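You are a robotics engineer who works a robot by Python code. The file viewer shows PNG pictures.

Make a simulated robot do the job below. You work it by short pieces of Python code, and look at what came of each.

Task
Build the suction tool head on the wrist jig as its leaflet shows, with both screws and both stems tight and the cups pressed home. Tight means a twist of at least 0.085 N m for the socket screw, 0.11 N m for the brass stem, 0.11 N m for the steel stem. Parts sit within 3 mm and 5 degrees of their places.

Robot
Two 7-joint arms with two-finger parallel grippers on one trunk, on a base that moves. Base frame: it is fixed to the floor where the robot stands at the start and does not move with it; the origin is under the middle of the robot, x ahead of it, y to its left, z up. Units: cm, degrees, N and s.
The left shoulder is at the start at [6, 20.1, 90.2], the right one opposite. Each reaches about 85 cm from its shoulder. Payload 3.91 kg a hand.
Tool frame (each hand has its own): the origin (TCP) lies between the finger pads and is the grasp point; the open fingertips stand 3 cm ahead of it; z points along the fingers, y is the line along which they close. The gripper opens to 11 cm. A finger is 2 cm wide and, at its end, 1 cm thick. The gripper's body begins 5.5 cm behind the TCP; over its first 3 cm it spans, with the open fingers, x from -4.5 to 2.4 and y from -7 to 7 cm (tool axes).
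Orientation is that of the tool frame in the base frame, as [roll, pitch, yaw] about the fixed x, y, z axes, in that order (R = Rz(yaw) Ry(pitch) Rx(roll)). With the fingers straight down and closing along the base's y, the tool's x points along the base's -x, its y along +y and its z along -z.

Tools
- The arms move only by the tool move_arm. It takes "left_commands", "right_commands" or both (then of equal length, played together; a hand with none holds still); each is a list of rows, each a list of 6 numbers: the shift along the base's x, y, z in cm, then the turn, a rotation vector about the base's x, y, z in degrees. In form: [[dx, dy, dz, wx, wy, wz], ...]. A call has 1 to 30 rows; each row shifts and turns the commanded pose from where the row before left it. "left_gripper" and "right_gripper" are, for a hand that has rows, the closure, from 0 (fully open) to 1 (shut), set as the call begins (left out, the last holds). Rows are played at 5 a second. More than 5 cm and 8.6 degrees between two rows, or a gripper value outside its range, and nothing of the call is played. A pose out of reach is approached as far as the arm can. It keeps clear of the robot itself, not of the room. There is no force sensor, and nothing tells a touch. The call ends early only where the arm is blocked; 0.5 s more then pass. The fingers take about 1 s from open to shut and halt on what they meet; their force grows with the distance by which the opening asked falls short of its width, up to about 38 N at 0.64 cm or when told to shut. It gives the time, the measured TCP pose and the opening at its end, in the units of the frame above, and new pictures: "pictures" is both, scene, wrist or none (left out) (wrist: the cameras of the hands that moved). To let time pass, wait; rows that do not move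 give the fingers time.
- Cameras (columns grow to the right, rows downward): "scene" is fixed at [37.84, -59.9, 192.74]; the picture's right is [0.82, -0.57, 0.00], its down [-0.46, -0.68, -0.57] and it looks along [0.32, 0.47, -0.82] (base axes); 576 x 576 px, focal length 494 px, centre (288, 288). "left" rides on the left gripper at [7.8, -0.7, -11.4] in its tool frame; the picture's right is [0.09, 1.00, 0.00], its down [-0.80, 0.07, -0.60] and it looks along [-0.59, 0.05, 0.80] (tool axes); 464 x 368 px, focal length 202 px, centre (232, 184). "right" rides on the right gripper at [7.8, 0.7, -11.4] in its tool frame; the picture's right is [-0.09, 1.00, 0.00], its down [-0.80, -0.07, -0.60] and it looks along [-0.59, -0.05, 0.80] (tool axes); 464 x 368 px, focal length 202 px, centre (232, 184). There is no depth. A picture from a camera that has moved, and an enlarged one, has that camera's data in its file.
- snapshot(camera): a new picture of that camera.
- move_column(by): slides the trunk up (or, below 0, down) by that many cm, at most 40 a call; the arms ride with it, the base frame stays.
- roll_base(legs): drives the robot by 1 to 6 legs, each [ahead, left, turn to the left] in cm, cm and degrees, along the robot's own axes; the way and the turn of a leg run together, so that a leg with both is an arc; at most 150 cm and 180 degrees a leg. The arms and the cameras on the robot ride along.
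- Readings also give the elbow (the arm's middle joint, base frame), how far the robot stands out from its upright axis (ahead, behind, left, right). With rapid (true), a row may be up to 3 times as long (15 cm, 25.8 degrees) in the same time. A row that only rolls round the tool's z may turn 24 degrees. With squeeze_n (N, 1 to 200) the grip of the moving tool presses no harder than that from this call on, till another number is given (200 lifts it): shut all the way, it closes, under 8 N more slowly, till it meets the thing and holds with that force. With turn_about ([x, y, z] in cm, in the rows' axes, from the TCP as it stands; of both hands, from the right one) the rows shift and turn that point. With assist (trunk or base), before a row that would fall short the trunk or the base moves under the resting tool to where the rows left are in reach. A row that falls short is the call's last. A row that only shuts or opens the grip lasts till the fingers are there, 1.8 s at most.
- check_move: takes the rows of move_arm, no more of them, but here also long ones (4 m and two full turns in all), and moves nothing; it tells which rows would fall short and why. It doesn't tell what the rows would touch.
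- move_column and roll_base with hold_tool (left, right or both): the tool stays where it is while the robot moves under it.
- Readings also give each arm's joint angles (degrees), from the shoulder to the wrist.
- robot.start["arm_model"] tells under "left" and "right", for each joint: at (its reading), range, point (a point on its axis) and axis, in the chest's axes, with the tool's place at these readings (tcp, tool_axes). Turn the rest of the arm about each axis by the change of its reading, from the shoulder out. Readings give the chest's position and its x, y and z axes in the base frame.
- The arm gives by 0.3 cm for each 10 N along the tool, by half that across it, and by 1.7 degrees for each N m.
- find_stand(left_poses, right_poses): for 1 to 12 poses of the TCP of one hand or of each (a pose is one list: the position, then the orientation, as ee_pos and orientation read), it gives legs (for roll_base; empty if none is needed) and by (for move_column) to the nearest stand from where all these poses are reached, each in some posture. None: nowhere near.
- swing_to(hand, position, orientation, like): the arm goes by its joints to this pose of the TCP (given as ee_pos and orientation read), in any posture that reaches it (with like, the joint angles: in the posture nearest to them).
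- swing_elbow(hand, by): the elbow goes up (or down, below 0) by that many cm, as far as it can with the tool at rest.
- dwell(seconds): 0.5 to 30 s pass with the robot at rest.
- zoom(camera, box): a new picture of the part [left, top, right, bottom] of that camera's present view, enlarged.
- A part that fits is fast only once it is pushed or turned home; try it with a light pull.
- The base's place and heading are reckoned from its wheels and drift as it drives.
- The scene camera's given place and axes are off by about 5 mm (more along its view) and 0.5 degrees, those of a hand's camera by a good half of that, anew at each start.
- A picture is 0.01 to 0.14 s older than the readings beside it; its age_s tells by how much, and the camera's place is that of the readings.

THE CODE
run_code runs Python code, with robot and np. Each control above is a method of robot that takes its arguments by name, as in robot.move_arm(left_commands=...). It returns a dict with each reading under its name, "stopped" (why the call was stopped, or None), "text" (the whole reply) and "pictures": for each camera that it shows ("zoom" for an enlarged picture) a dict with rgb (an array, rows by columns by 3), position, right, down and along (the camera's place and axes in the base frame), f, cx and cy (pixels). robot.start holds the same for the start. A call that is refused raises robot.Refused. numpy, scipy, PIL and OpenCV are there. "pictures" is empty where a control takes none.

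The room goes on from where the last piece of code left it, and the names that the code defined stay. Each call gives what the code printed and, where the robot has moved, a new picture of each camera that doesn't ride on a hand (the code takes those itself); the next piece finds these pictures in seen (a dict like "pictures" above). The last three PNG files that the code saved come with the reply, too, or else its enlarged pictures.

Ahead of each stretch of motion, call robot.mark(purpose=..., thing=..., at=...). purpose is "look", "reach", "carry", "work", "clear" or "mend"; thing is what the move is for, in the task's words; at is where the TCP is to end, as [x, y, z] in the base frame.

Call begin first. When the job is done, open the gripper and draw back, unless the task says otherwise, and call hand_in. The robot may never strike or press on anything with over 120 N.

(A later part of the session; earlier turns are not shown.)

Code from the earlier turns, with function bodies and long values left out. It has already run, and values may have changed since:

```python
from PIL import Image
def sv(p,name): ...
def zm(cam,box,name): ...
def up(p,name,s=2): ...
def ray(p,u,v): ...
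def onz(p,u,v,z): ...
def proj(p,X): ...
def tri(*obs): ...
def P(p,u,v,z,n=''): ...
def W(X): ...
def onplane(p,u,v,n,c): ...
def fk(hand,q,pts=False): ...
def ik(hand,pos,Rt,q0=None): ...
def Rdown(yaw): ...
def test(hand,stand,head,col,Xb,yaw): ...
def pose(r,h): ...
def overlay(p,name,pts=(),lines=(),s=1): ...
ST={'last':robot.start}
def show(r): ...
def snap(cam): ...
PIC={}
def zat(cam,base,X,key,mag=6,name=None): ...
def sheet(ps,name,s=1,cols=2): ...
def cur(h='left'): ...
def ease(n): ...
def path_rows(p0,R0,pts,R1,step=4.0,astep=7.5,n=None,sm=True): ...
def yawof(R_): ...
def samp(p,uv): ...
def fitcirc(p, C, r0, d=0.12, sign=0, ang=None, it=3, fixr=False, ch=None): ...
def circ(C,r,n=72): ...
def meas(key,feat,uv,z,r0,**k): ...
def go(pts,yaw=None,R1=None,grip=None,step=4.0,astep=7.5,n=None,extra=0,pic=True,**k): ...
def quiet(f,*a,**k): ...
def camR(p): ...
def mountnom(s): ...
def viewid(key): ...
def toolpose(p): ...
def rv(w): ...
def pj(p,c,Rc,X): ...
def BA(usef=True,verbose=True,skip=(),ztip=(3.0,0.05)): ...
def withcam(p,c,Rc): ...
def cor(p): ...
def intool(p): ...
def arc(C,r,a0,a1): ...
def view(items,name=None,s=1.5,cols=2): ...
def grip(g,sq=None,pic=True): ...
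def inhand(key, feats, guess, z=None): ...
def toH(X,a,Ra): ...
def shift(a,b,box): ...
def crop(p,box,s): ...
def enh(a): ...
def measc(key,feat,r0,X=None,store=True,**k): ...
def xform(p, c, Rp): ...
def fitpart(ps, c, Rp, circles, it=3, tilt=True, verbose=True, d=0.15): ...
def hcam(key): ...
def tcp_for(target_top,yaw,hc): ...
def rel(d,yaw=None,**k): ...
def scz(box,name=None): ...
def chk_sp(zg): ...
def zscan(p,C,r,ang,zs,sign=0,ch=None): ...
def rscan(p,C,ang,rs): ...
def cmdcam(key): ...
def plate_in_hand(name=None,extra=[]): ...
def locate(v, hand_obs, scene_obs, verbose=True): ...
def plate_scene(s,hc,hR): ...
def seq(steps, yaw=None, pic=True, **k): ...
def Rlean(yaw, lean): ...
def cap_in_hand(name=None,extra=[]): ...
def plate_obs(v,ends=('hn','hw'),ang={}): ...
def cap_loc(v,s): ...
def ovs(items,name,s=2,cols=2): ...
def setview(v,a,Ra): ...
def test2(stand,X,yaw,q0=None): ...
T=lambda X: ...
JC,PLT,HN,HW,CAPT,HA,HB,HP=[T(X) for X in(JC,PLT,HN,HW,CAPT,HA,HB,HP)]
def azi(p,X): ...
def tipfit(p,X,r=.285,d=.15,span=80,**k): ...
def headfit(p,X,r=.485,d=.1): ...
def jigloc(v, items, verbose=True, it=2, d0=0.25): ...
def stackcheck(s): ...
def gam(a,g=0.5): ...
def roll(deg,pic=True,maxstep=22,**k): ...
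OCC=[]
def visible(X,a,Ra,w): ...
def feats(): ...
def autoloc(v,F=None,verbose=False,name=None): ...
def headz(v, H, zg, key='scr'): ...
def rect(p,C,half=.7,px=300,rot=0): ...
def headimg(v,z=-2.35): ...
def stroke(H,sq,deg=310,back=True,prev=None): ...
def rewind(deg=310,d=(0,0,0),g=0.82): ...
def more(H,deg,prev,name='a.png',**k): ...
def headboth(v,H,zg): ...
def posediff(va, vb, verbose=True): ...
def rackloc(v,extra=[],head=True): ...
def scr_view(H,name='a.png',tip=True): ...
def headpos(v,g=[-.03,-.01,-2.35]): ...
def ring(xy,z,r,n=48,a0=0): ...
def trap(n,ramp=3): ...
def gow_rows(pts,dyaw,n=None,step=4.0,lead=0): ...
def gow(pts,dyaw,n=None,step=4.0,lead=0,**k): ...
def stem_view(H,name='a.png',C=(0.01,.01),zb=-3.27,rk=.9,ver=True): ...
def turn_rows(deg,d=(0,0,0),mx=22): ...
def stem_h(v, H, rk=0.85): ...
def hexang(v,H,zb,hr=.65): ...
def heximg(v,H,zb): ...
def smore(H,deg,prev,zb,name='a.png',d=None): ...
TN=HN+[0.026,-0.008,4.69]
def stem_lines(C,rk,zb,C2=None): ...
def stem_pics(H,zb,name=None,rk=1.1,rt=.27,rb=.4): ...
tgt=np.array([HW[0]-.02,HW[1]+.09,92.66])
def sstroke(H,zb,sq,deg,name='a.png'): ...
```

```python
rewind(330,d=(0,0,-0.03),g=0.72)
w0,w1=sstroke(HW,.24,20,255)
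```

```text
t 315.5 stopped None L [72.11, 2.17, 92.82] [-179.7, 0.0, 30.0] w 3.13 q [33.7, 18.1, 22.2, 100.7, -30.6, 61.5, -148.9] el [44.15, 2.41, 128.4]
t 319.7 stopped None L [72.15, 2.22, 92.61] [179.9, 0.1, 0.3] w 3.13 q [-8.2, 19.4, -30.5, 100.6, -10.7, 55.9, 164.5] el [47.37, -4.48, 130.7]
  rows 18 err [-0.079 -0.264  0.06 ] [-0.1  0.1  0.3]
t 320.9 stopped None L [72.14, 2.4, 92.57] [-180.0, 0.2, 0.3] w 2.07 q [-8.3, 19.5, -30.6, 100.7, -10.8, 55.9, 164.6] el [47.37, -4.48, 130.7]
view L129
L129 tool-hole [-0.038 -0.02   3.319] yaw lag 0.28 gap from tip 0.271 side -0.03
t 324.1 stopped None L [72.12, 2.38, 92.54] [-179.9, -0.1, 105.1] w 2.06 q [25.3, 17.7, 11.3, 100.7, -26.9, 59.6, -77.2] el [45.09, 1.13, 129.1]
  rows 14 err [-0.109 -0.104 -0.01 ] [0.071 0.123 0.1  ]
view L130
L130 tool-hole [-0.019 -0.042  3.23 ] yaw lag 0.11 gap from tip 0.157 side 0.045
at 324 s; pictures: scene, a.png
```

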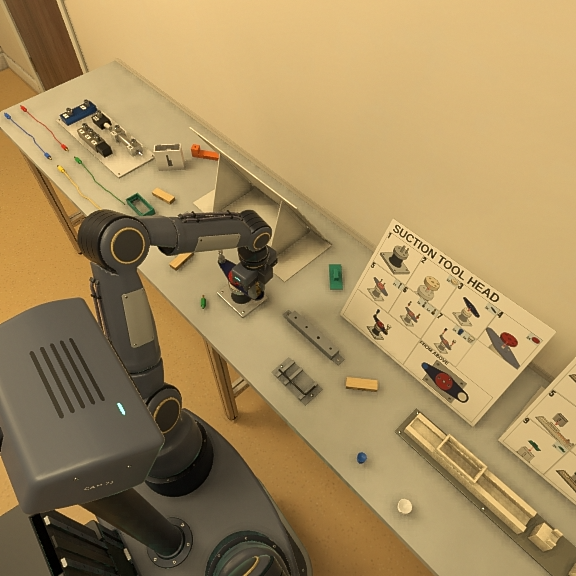

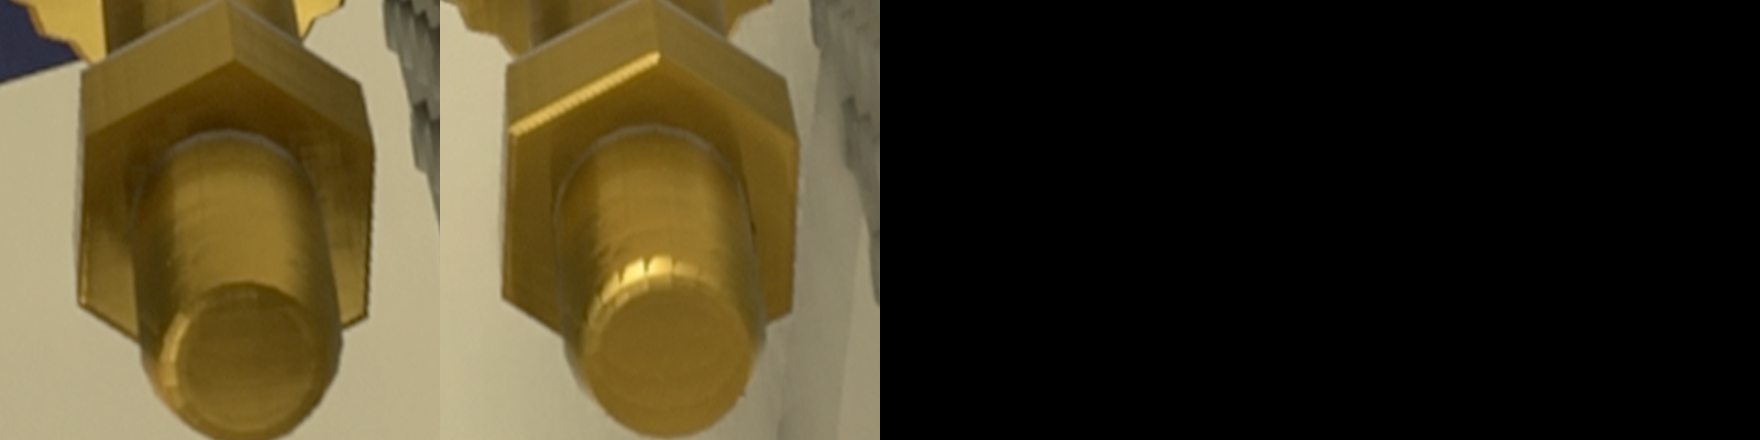

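```python
w2=smore(HW,85,[w0,w1],.15)
```

```text
t 325.7 stopped None L [72.16, 2.44, 92.47] [-179.8, 0.0, 20.2] w 2.06 q [35.0, 18.5, 23.4, 100.8, -31.1, 61.2, -158.6] el [45.17, 2.97, 128.24]
  rows 6 err [-0.069 -0.044 -0.08 ] [0.188 0.069 0.2  ]
view L131
L131 tool-hole [-0.031 -0.016  3.284] yaw lag 0.22 gap from tip 0.179 side 0.006
at 326 s; pictures: scene, a.png
```

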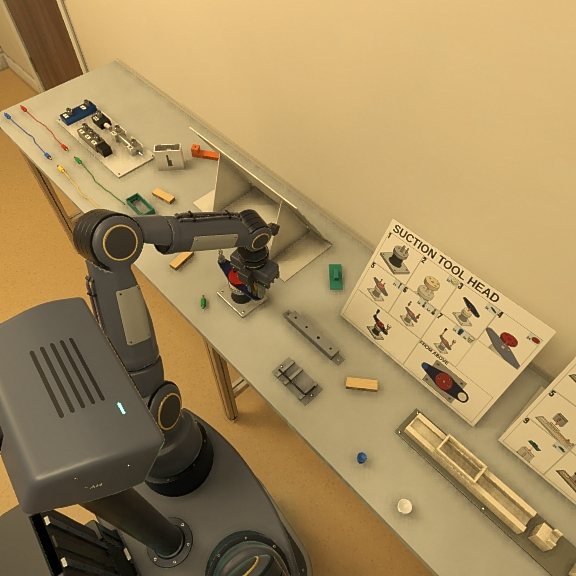

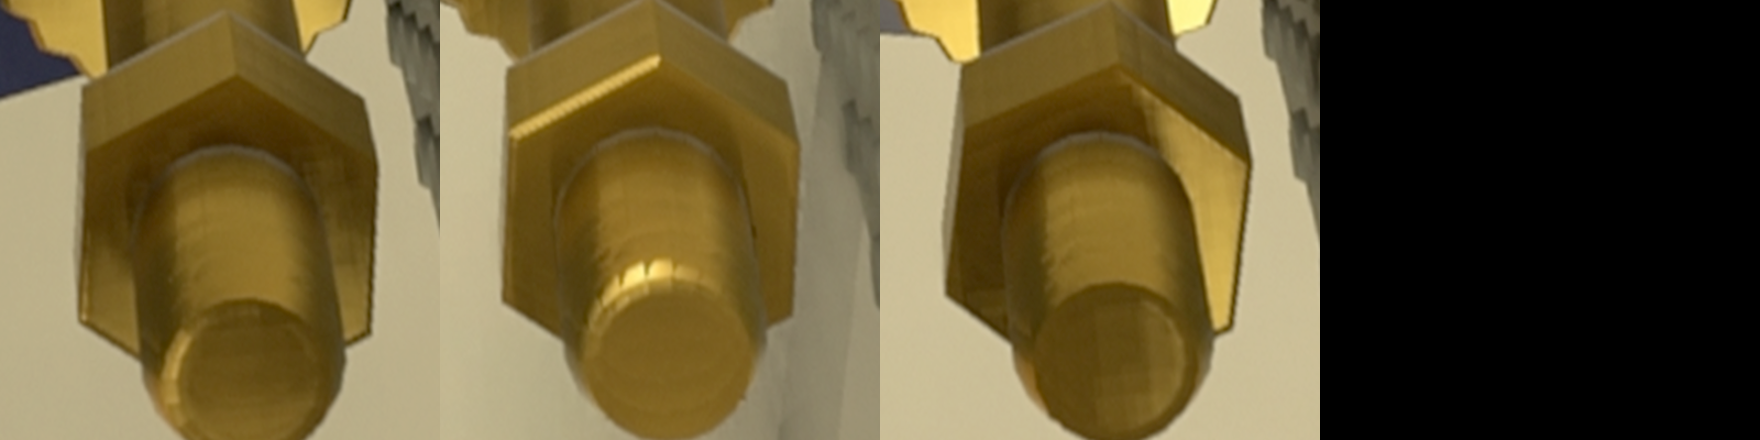

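```python
w3=smore(HW,13,[w0,w1,w2],.15)
```

```text
t 326.5 stopped None L [72.15, 2.43, 92.49] [-179.5, 0.2, 7.6] w 2.07 q [36.3, 18.8, 25.2, 100.6, -32.0, 61.8, -170.5] el [44.3, 2.82, 128.16]
  rows 2 err [-0.079 -0.054 -0.06 ] [0.471 0.262 0.599]
view L132
L132 tool-hole [-0.069 -0.022  3.308] yaw lag 0.47 gap from tip 0.232 side 0.014
at 326 s; pictures: scene, a.png
```

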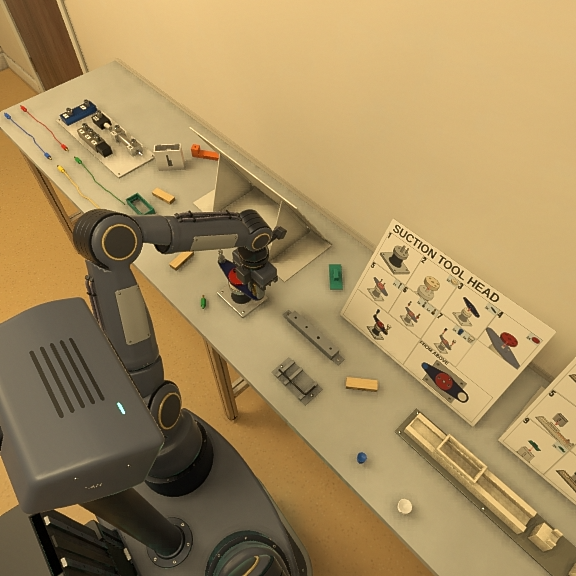

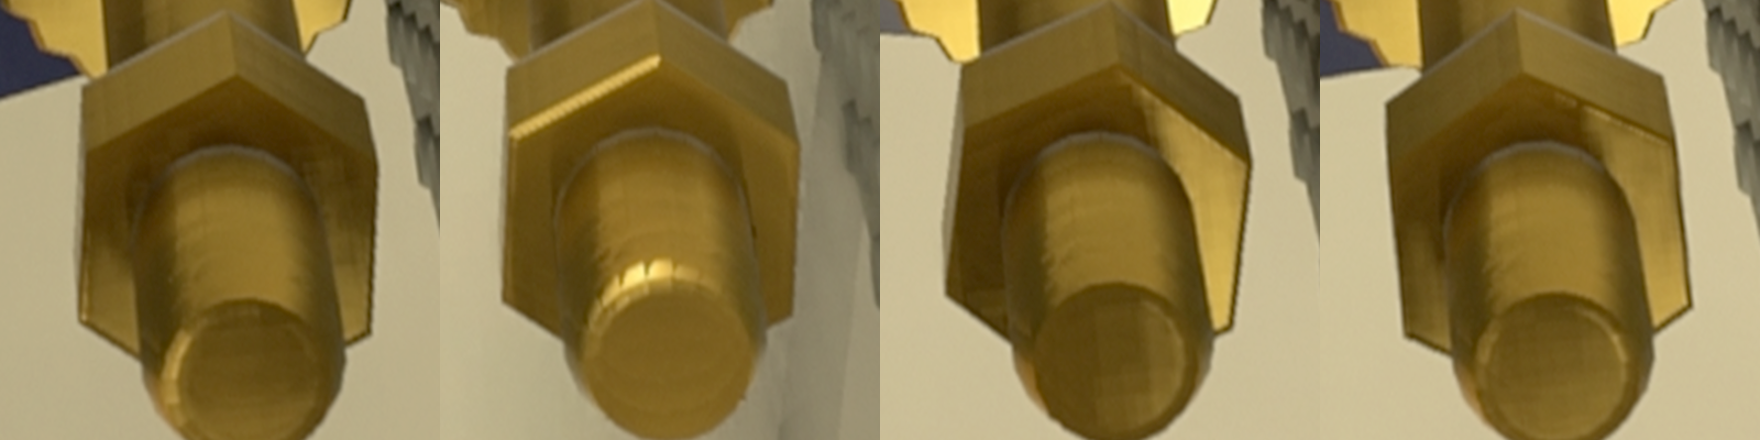

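```python
obs=[]
for vv in [w0,w1,w2,w3]:
    p=cor(vv+'ts');C=HW+[0,0,4.62]
    f=fitcirc(p,C,.4,d=.2,sign=1,ch=[0,.3,1],ang=azi(p,C)+180+np.arange(-50,51,4),fixr=True);obs.append((p,*f['uv']))
X,res=tri(*obs[1:]);print('far rim of tip',X-HW,res)
rs=robot.snapshot(camera='right')['pictures']['right'];rs['cam']='right'
CBL=np.array([69.6,-43.2,82.]);CWH=np.array([70.6,-56.,82.])
print(proj(rs,CBL),proj(rs,CWH),rs['position'])
pb=zat('right',rs,CBL-[0,0,.7],'Rblue',6);pw=zat('right',rs,CWH-[0,0,.7],'Rwhite',6)
sheet([rs,pb,pw],'a.png',1.3,3)
sb=scz([346,442,378,474],'b.png');sw=scz([389,490,421,522],'c.png');print(sb,sw)
```

```text
far rim of tip [-0.04  -0.001  4.614] [0.010651957797429888, 0.01910932358012961, 0.012627847228424348]
[413.554 204.764] [349.277 211.45 ] [ 38.56 -78.78 113.3 ]
S36 S37
at 326 s; pictures: a.png, b.png, c.png
```

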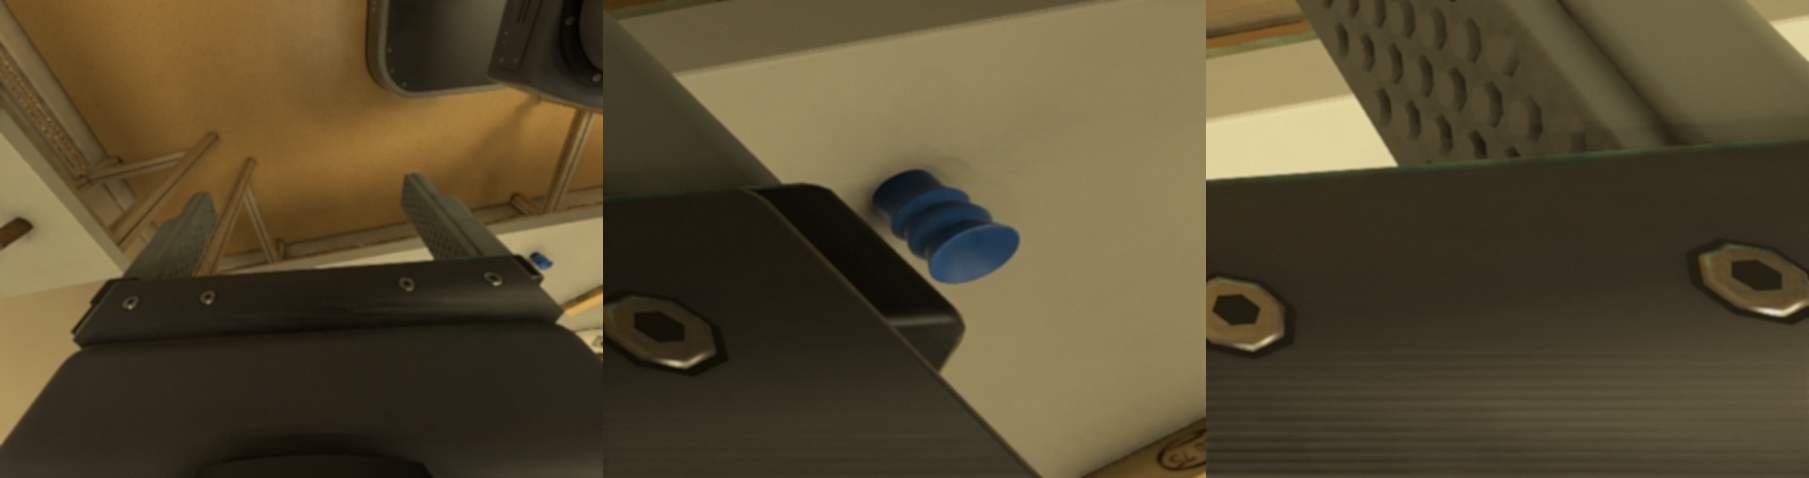

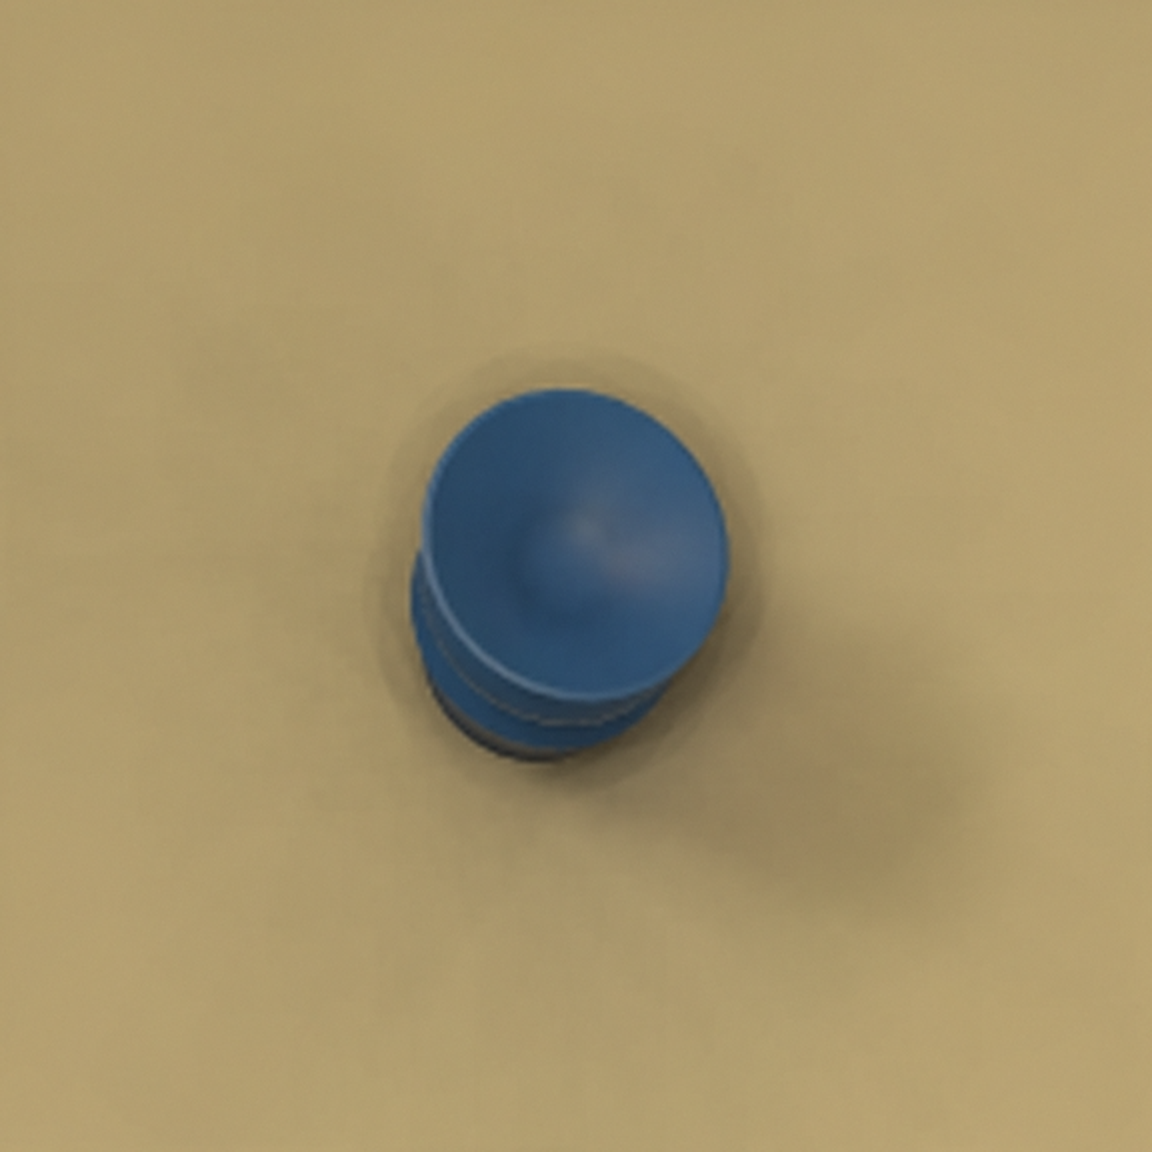

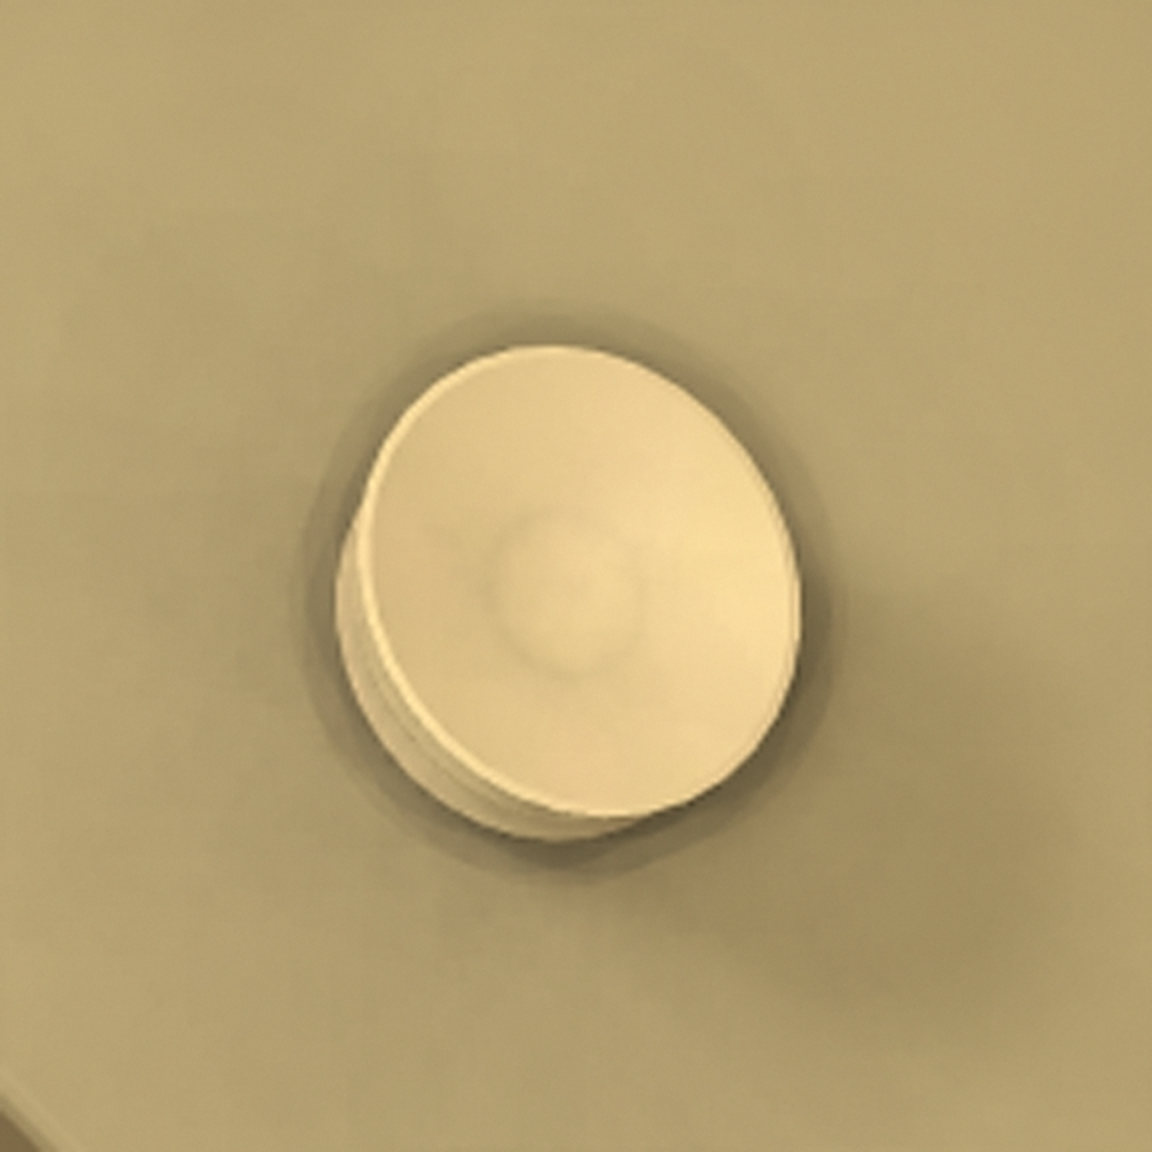

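```python
pS=cor(sb);pW=cor(sw)
up(pb,'a.png') if False else None
H_,W_=pS['rgb'].shape[:2];print(H_,W_)
k=W_/1152
Xs=onz(pS,577*k,545*k,82.6);fS=fitcirc(pS,Xs,1.0,d=.2);print(fS['C'],fS['r'],fS['n'])
Xw=onz(pW,581*k,582*k,82.6);fW=fitcirc(pW,Xw,1.5,d=.2);print(fW['C'],fW['r'],fW['n'])
ur=((974-603)/1.3,253/1.3)
X,res=tri((pS,*fS['uv']),(pb,*ur));print(X,res)
Xr=onz(pb,*ur,X[2]);fr=fitcirc(pb,Xr,1.0,d=.25);print(fr['C'],fr['r'],fr['n'])
# base centre from the right camera
ub=((906-603)/1.3,192/1.3);print('base',onz(pb,*ub,80.0))
C=fr['C'];L=[ring(C,C[2],fr['r']),ring(C,80,.75),ring(C,81.05,.9),ring(C,81.8,.9)]
overlay(pb,'t.png',lines=L,s=4);im=Image.open('t.png').crop((700,380,1400,1000)).resize((1400,1240),Image.LANCZOS);im.save('t.png')
```

```text
576 576
[ 69.693 -43.178  82.6  ] 1.0471675864611503 66
[ 70.599 -55.998  82.6  ] 1.417868401348341 68
[ 69.261 -42.959  82.754] [0.4511821538711531, 0.45118215387112753]
[ 68.879 -42.785  82.754] 1.0421795744732825 57
base [ 69.093 -42.476  80.   ]
at 326 s; pictures: t.png
```

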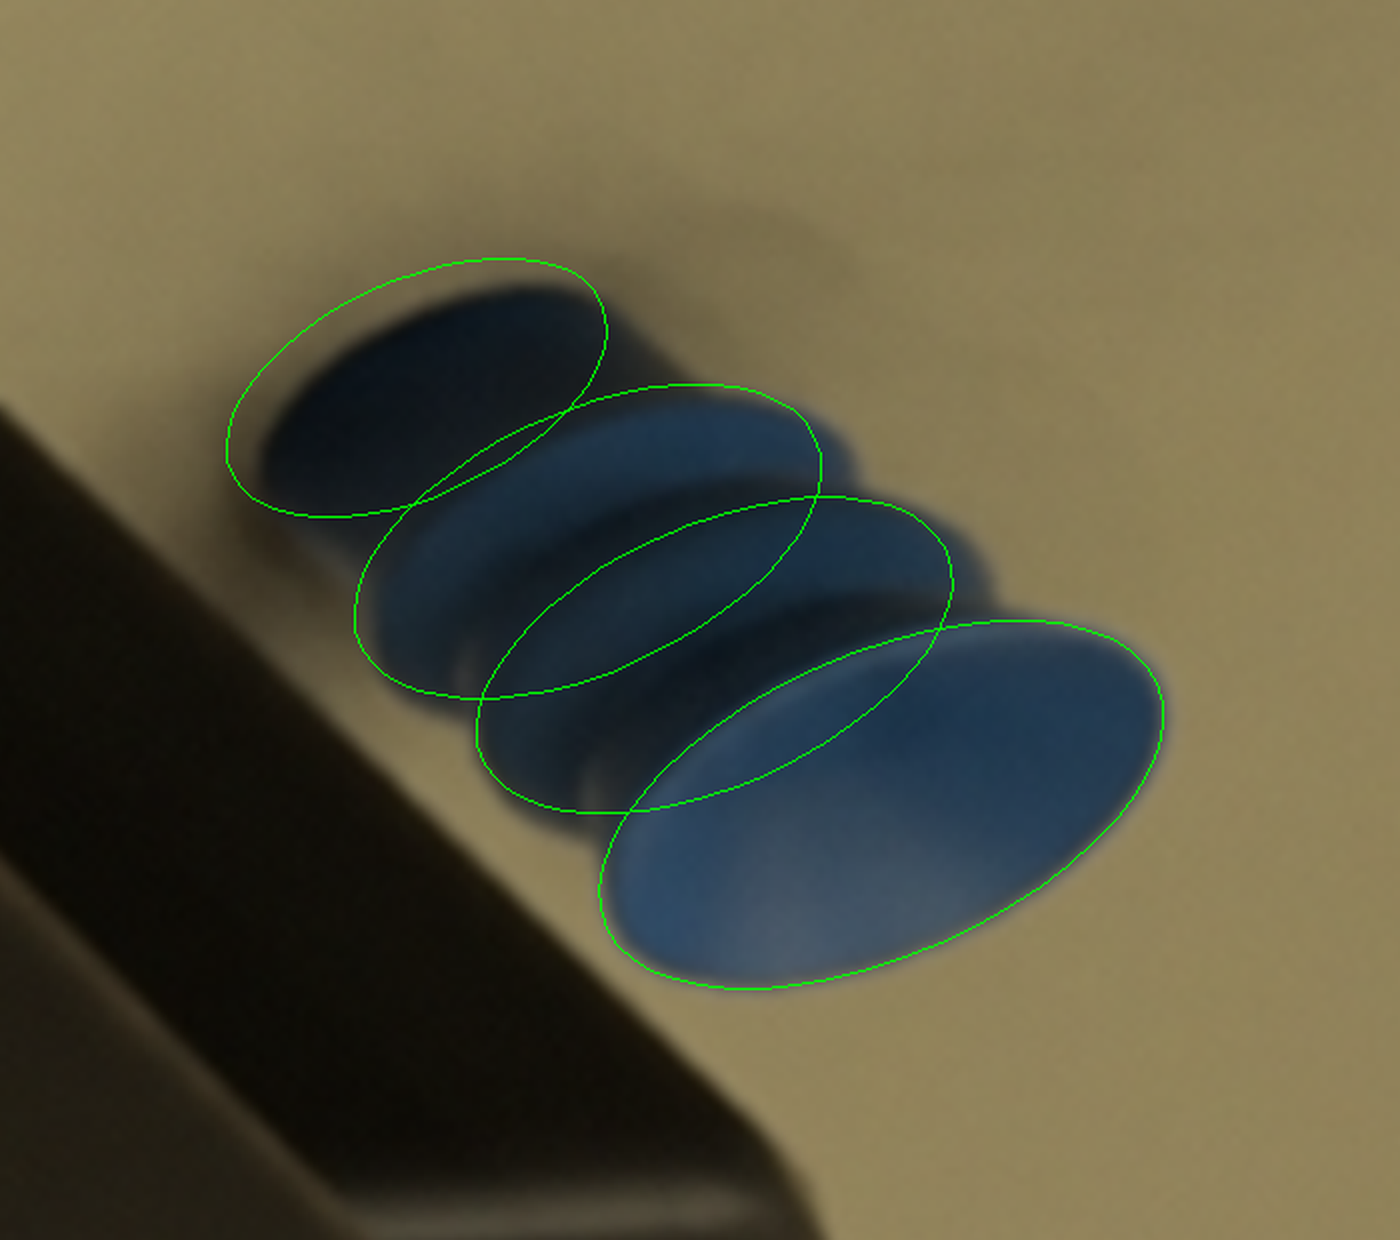

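```python
TW=HW+[-0.03,0.0,4.77];OCC.append((HW.copy(),1.15,89.25,94.0))
p0=ST['cmd'][0];print(p0,yawof(ST['cmd'][1]))
pts=[p0+[0,0,4.5],p0+[0,0,8.0],[69.8,-38,98.0],[69.4,-43.0,87.6]]
rows=gow_rows(pts,143,step=4.0);A=np.array(rows);print(len(rows));print(np.c_[p0+np.cumsum(A[:,:3],0),A[:,5]].round(1))
print(robot.check_move(left_commands=rows+[[0,0,-4.2,0,0,0]])['text'][:400])
```

```text
[72.229  2.484 92.55 ] -172.99999999999963
20
[[ 72.2   2.5  93.3   1.9]
 [ 72.2   2.5  95.7   4.7]
 [ 72.2   2.5  98.9   7.4]
 [ 72.1  -0.4  99.7   8.2]
 [ 71.9  -3.6  99.8   8.2]
 [ 71.7  -6.7  99.8   8.2]
 [ 71.5  -9.9  99.7   8.2]
 [ 71.3 -13.   99.5   8.2]
 [ 71.1 -16.2  99.4   8.2]
 [ 70.9 -19.3  99.2   8.2]
 [ 70.7 -22.5  98.9   8.2]
 [ 70.5 -25.6  98.6   8.2]
 [ 70.4 -28.7  98.1   8.2]
 [ 70.2 -31.8  97.5   8.2]
 [ 70.  -34.9  96.6   8.2]
 [ 69.8 -37.7  95.3   8.2]
 [ 69.6 -40.   93.1   8.2]
 [ 69.5 -41.6  90.4   7.4]
 [ 69.4 -42.7  88.3   4.7]
 [ 69.4 -43.   87.6   1.9]]
every row is in reach
at 326 s; pictures: scene
```

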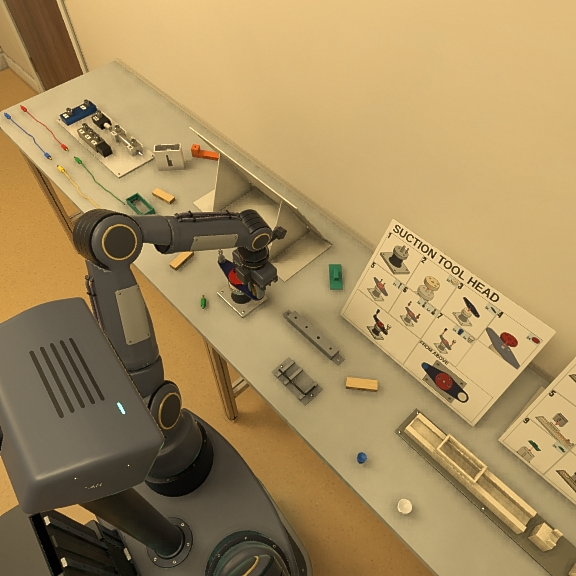

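```python
robot.mark(purpose='clear',thing='brass stem',at=[72.2,2.5,98.0])
grip(0.68,pic=False)
robot.mark(purpose='reach',thing='blue cup',at=[69.4,-43.0,83.5])
r=gow(pts,143,step=4.0)
CBL=np.array([69.4,-43.0,82.6]);CWH=np.array([70.4,-55.9,82.6])
VC0=v=view([('cup',CBL-[0,0,1],6),('wh',CWH-[0,0,1],6)],'a.png',1.5,3)
```

```text
t 327.2 stopped None L [72.19, 2.12, 92.49] [-180.0, -0.1, 6.9] w 3.57 q [36.5, 18.6, 25.4, 100.9, -31.7, 61.3, -171.3] el [44.88, 3.16, 127.78]
t 331.6 stopped None L [69.31, -43.07, 87.67] [-180.0, -0.2, 150.1] w 3.57 q [-33.7, 49.8, 13.5, 93.3, -29.9, 56.4, 34.0] el [57.64, -19.53, 125.7]
  rows 20 err [-0.09 -0.07  0.07] [0.1   0.173 0.1  ]
view L133
at 332 s; pictures: scene
```

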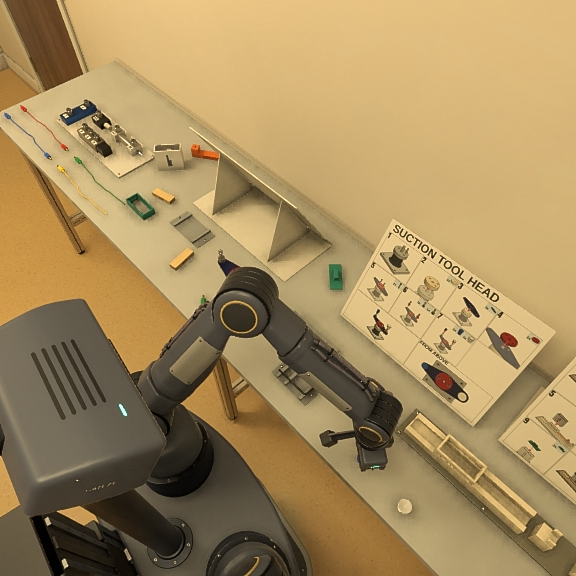

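```python
sheet([PIC[v+'full'],PIC[v+'cup'],PIC[v+'wh']],'a.png',1.3,3)
p=cor(v+'cup');az=azi(p,CBL)
fl=fitcirc(p,CBL,1.04,d=.5,sign=1,ch=[1,.3,-.5],ang=az+180+np.arange(-80,81,4));print('lip',fl['C'],fl['r'],fl['n'],fl['sd'])
fb=fitcirc(p,[*fl['C'][:2],80.0],.7,d=.3,sign=1,ch=[1,.3,0],ang=az+np.arange(-60,61,4));print('base',fb['C'],fb['r'],fb['n'],fb['sd'])
ovs([(p,list(fl['E'])+list(fb['E']),[ring(fl['C'],82.6,fl['r']),ring(fl['C'],80,.7),ring(fl['C'],81.05,.93),ring(fl['C'],81.8,.93)])],'b.png',3,1)
```

```text
lip [ 69.631 -43.165  82.6  ] 1.0454667322962796 41 0.0006907526746742132
base [ 69.649 -43.169  80.   ] 0.7532828529595434 30 0.00019846059273876282
at 332 s; pictures: a.png, b.png
```

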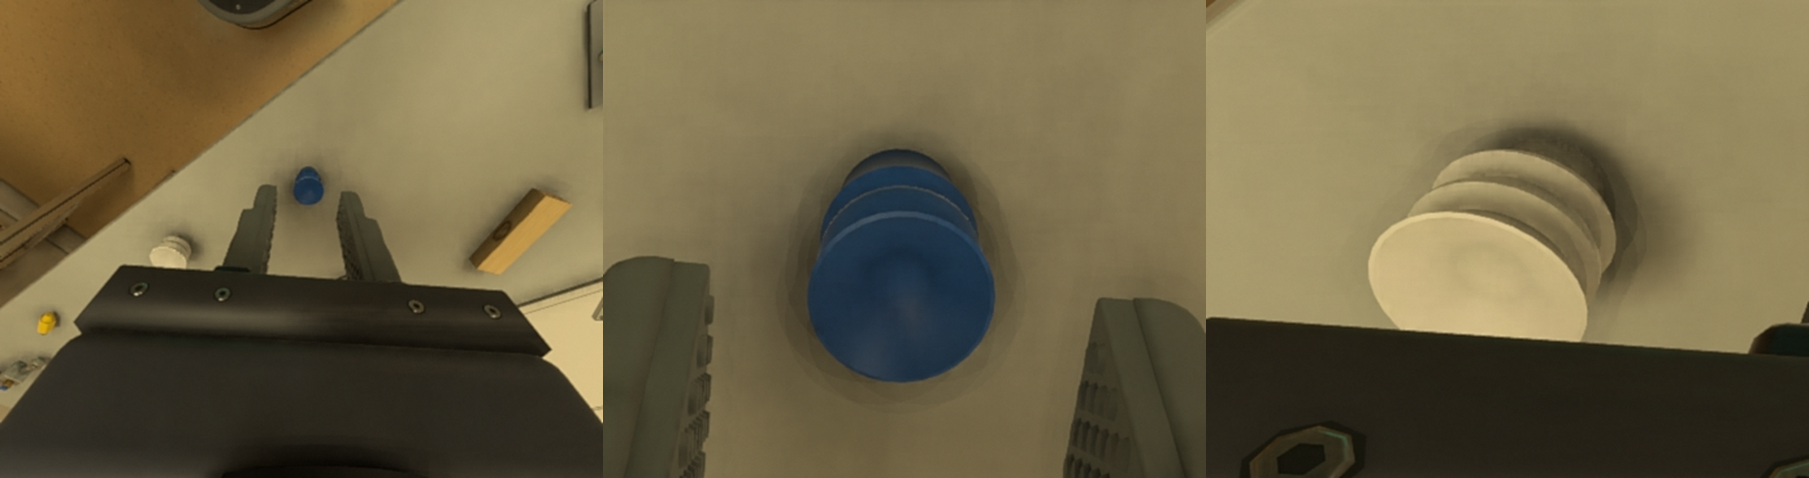

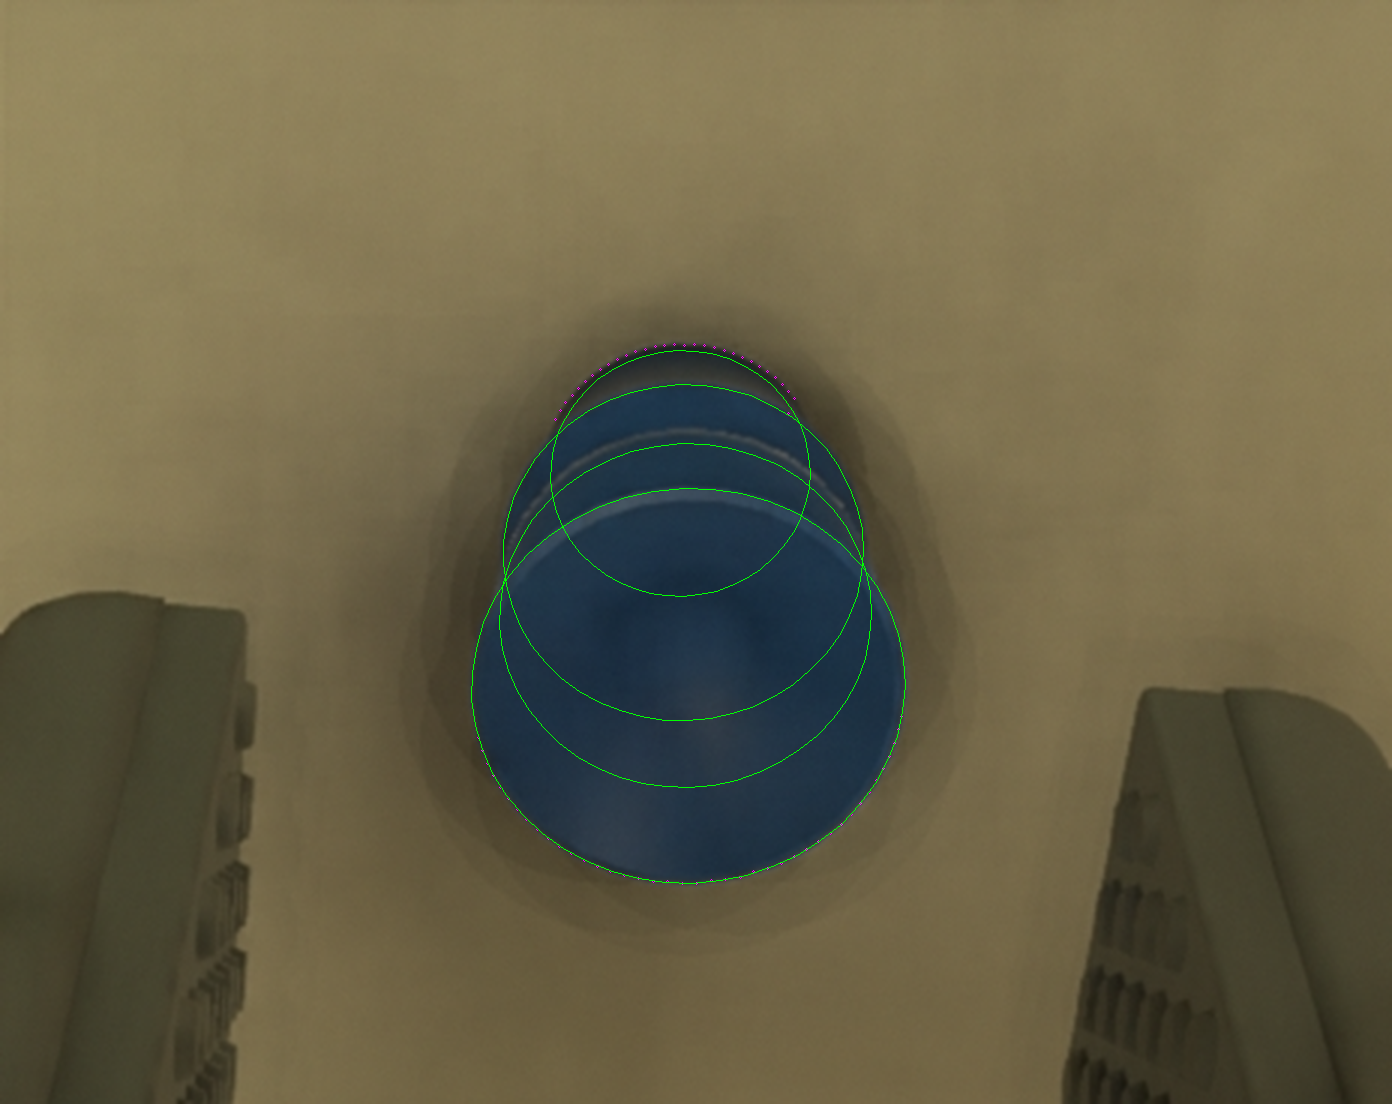

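```python
CBL=np.array([69.64,-43.17,82.62])
p=cor(v+'wh');az=azi(p,CWH)
fw=fitcirc(p,[70.6,-56.0,82.6],1.42,d=.25,ang=az+np.arange(-110,111,4));print('white lip',fw['C'],fw['r'],fw['n'],fw['sd'])
X,res=tri((p,*fw['uv']),(pW,*fW['uv']));print(X,res)
ovs([(p,list(fw['E']),[ring(fw['C'],82.6,fw['r']),ring(fw['C'],80,.9),ring(fw['C'],81.05,1.26),ring(fw['C'],81.65,1.26)])],'b.png',2,1)
r=go([69.68,-43.14,83.5],step=1.6)
def cupfit(v,g,r=1.045,hb=2.62,rb=.75,name=None,ch=[1,.3,-.5],sign=1,d=.3):
    q=hcam(v+'cup');g=np.array(g,float)
    fl=fitcirc(q,g,r,d=d,sign=sign,ch=ch,ang=np.r_[np.arange(-55,56,3)],fixr=True)
    fl=fitcirc(q,fl['C'],r,d=.05,sign=0,ang=np.r_[np.arange(-55,56,3),180+np.arange(-55,56,3)])
    fb=fitcirc(q,[*fl['C'][:2],g[2]-hb],rb,d=.15,sign=0,ang=180+np.arange(-50,51,3),fixr=True)
    print('lip in hand',fl['C'],round(fl['r'],4),fl['n'],'| base',fb['C'],fb['n'])
    if name:ovs([(q,list(fl['E'])+list(fb['E']),[ring(fl['C'],g[2],fl['r']),ring(fb['C'],g[2]-hb,rb)])],name,2,1)
    return fl,fb
VC1=v=view([('cup',CBL-[0,0,1],5)]);a,Ra=toolpose(PIC[v+'full']);g=toH(CBL,a,Ra);print(g)
fl,fb=cupfit(v,g,name='a.png')
```

```text
white lip [ 70.521 -55.985  82.6  ] 1.4154544224707524 51 0.004332111006187915
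[ 70.568 -56.005  82.583] [0.03523977750470264, 0.03523977750473273]
t 332.7 stopped None L [69.82, -43.35, 83.44] [-180.0, -0.3, 150.0] w 3.57 q [-32.8, 54.8, 12.5, 93.7, -32.9, 51.4, 35.5] el [59.72, -20.92, 123.68]
  rows 4 err [ 0.14 -0.21 -0.06] [ 0.15  0.26 -0.  ]
view L134
[-0.268  0.197 -0.832]
lip in hand [-0.196  0.108 -0.832] 1.0471 74 | base [-0.163  0.115 -3.452] 33
at 333 s; pictures: scene, b.png, a.png
```

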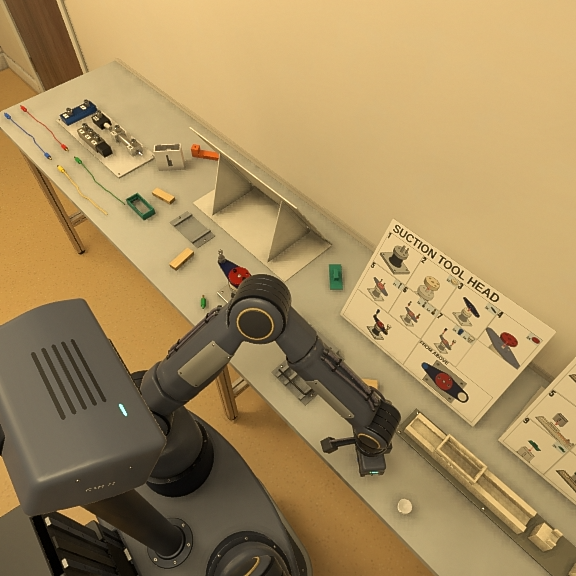

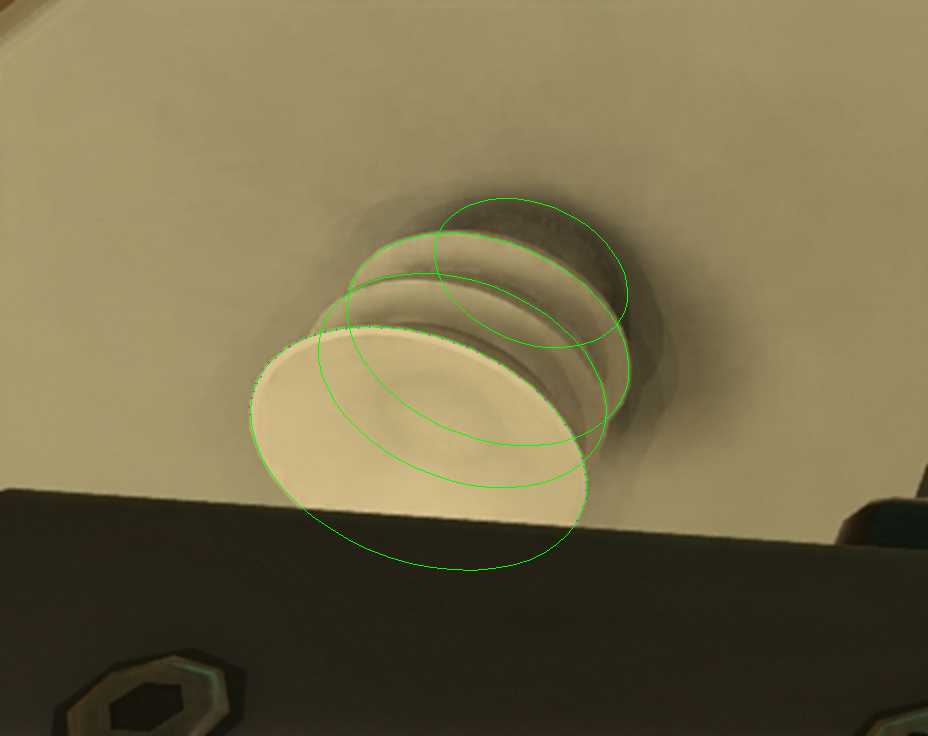

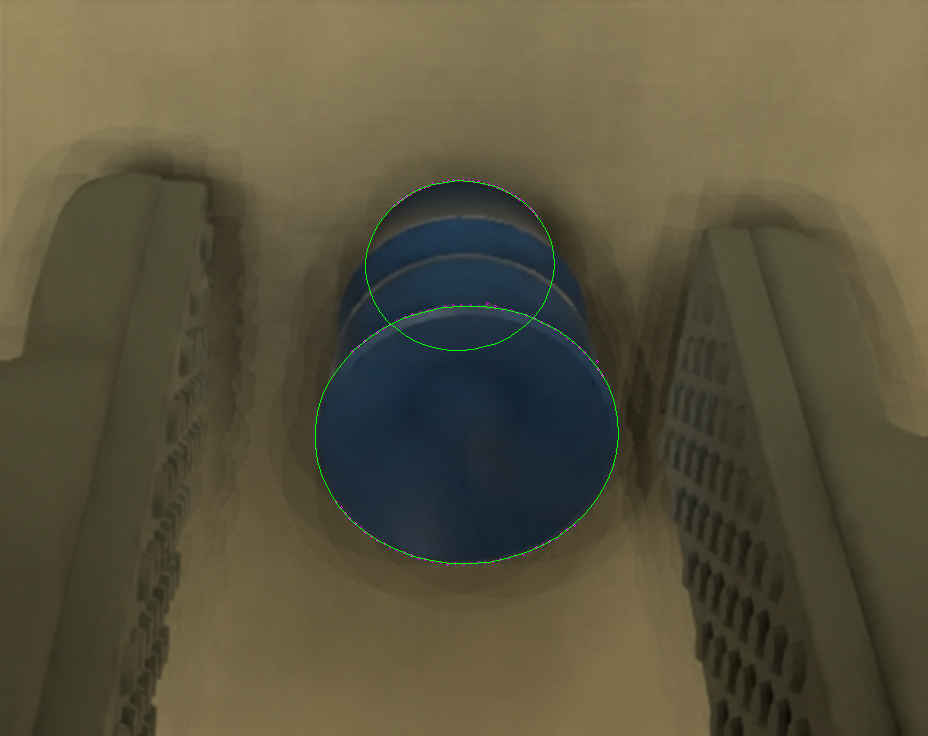

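```python
r=rel([-0.08,0.15,0],n=1)
v=view([('cup',CBL-[0,0,1],5)]);a,Ra=toolpose(PIC[v+'full']);g=toH(CBL-[0,0,.03],a,Ra);g[2]=82.59-83.47
fl,fb=cupfit(v,[-.05,0,g[2]],hb=2.59)
if abs(fl['C'][1])<0.06:
    r=grip(1.0,14)
    VC2=v=view([('cup',CBL-[0,0,1],5)]);fl,fb=cupfit(v,fl['C'],hb=2.59,name='a.png')
```

```text
t 333.3 stopped None L [69.66, -43.11, 83.45] [-180.0, -0.2, 150.0] w 3.57 q [-32.7, 54.5, 12.5, 94.3, -32.9, 50.9, 35.7] el [59.48, -21.21, 123.47]
  rows 1 err [ 0.06 -0.12 -0.05] [ 0.1    0.173 -0.   ]
view L135
lip in hand [ 0.068  0.023 -0.88 ] 1.0566 70 | base [ 0.07   0.028 -3.47 ] 34
t 335.9 stopped None L [69.66, -43.14, 83.54] [179.9, -0.2, 150.0] w 1.88 q [-32.8, 54.4, 12.3, 94.3, -32.9, 51.1, 35.6] el [59.48, -21.21, 123.47]
view L136
lip in hand [ 0.046 -0.003 -0.88 ] 1.0613 73 | base [ 0.046  0.02  -3.47 ] 33
at 336 s; pictures: scene, a.png
```

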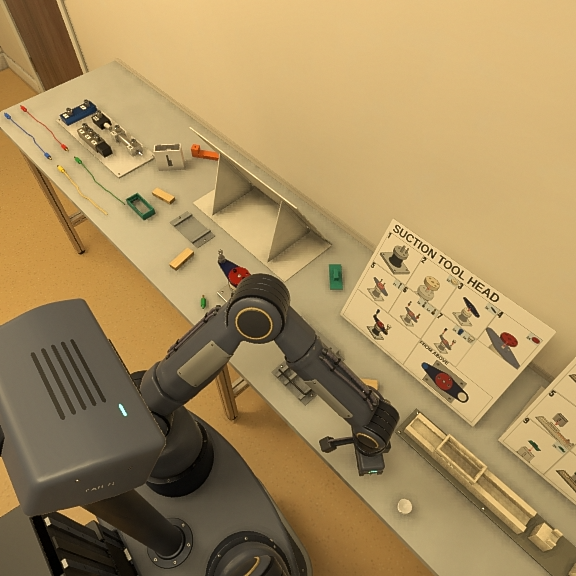

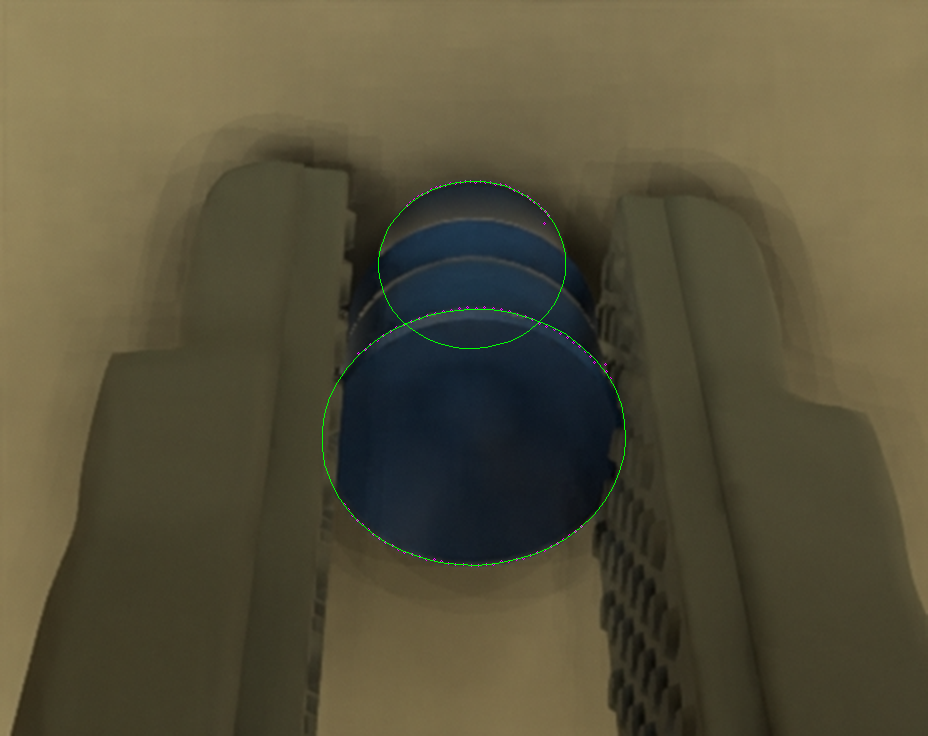

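```python
robot.mark(purpose='carry',thing='blue cup',at=[70.15,16.22,96.7])
p0=ST['cmd'][0]
pts=[p0+[0,0,3.5],[69.6,-38,97.0],[69.9,-10,101.0],[70.1,15.5,101.3],[TN[0],TN[1]+.08,98.6]]
rows=gow_rows(pts,55,step=3.8);A=np.array(rows);print(len(rows));print(np.c_[p0+np.cumsum(A[:,:3],0),A[:,5]].round(1))
print(robot.check_move(left_commands=rows+[[0,0,-2.5,0,0,0]])['text'][:300])
```

```text
21
[[ 69.6 -43.   84.4   0.7]
 [ 69.6 -42.6  87.1   1.7]
 [ 69.6 -41.2  90.5   2.7]
 [ 69.6 -39.4  93.6   3. ]
 [ 69.6 -36.4  95.6   3. ]
 [ 69.7 -33.1  97.    3. ]
 [ 69.7 -29.6  98.    3. ]
 [ 69.7 -26.   98.7   3. ]
 [ 69.8 -22.4  99.2   3. ]
 [ 69.8 -18.8  99.7   3. ]
 [ 69.8 -15.2 100.1   3. ]
 [ 69.9 -11.6 100.4   3. ]
 [ 69.9  -8.  100.7   3. ]
 [ 69.9  -4.3 100.9   3. ]
 [ 70.   -0.7 101.1   3. ]
 [ 70.    2.9 101.2   3. ]
 [ 70.    6.6 101.2   3. ]
 [ 70.1  10.2 101.1   3. ]
 [ 70.1  13.8 100.7   2.7]
 [ 70.1  16.   99.5   1.7]
 [ 70.2  16.3  98.6   0.7]]
every row is in reach
at 336 s; pictures: scene
```

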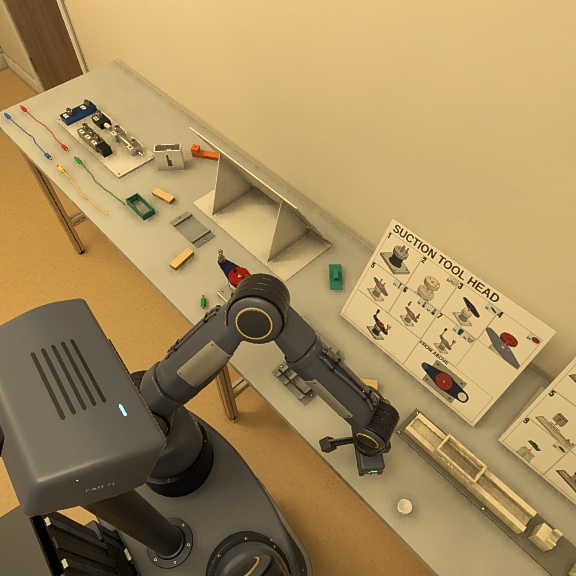

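```python
pts[-1]=[TN[0],TN[1]+.08,99.6];pts[-2]=[70.1,15.0,101.5]
r=gow(pts,55,step=3.8)
c=ST['cmd'][0]
VC3=v=view([('cup',c+[0,0,-1.9],5),('tn',TN,6),('tw',TW,6)])
a,Ra=autoloc(v,verbose=True);print('tool-tip',a-TN)
fl,fb=cupfit(v,[.04,0,-.86],hb=2.59,d=.15)
u,w=proj(cor('S36') if False else seen['scene'],TN+[0,0,2])
s=scz([u-24,w-24,u+24,w+24],'t.png')
ovs([(hcam(v+'cup'),list(fl['E'])+list(fb['E']),[]),(cor(v+'tn'),[],[ring(TN,TN[2],.16)]),(cor(v+'tw'),[],[ring(TW,TW[2],.27)]),(cor(v+'full'),[],[])],'a.png',1.8,2)
```

```text
t 341.1 stopped None L [70.06, 16.04, 99.55] [180.0, 0.1, -154.8] w 1.88 q [19.1, 16.2, -16.2, 81.0, -12.6, 72.2, -7.4] el [44.92, 0.02, 129.6]
  rows 21 err [-0.093 -0.262 -0.05 ] [ 0.042 -0.091  0.2  ]
view L137
c [0.006 0.005 0.   ] 72 72 0.004
p [-0.006 -0.011  0.   ] 72 72 0.008
rim [-0.002  0.008  0.   ] 112 120 0.014
tool [70.157 16.083 99.557] -cmd [ 0.004 -0.219 -0.043] res [ 0.1  0.6  0.   0.1 -0.   0.2 -0.1 -0.4  0.4  0.5 -0.3 -0.1]
tool-tip [ 0.004 -0.139  5.617]
lip in hand [ 0.037 -0.005 -0.86 ] 1.055 67 | base [ 0.042  0.016 -3.45 ] 30
at 341 s; pictures: scene, t.png, a.png
```

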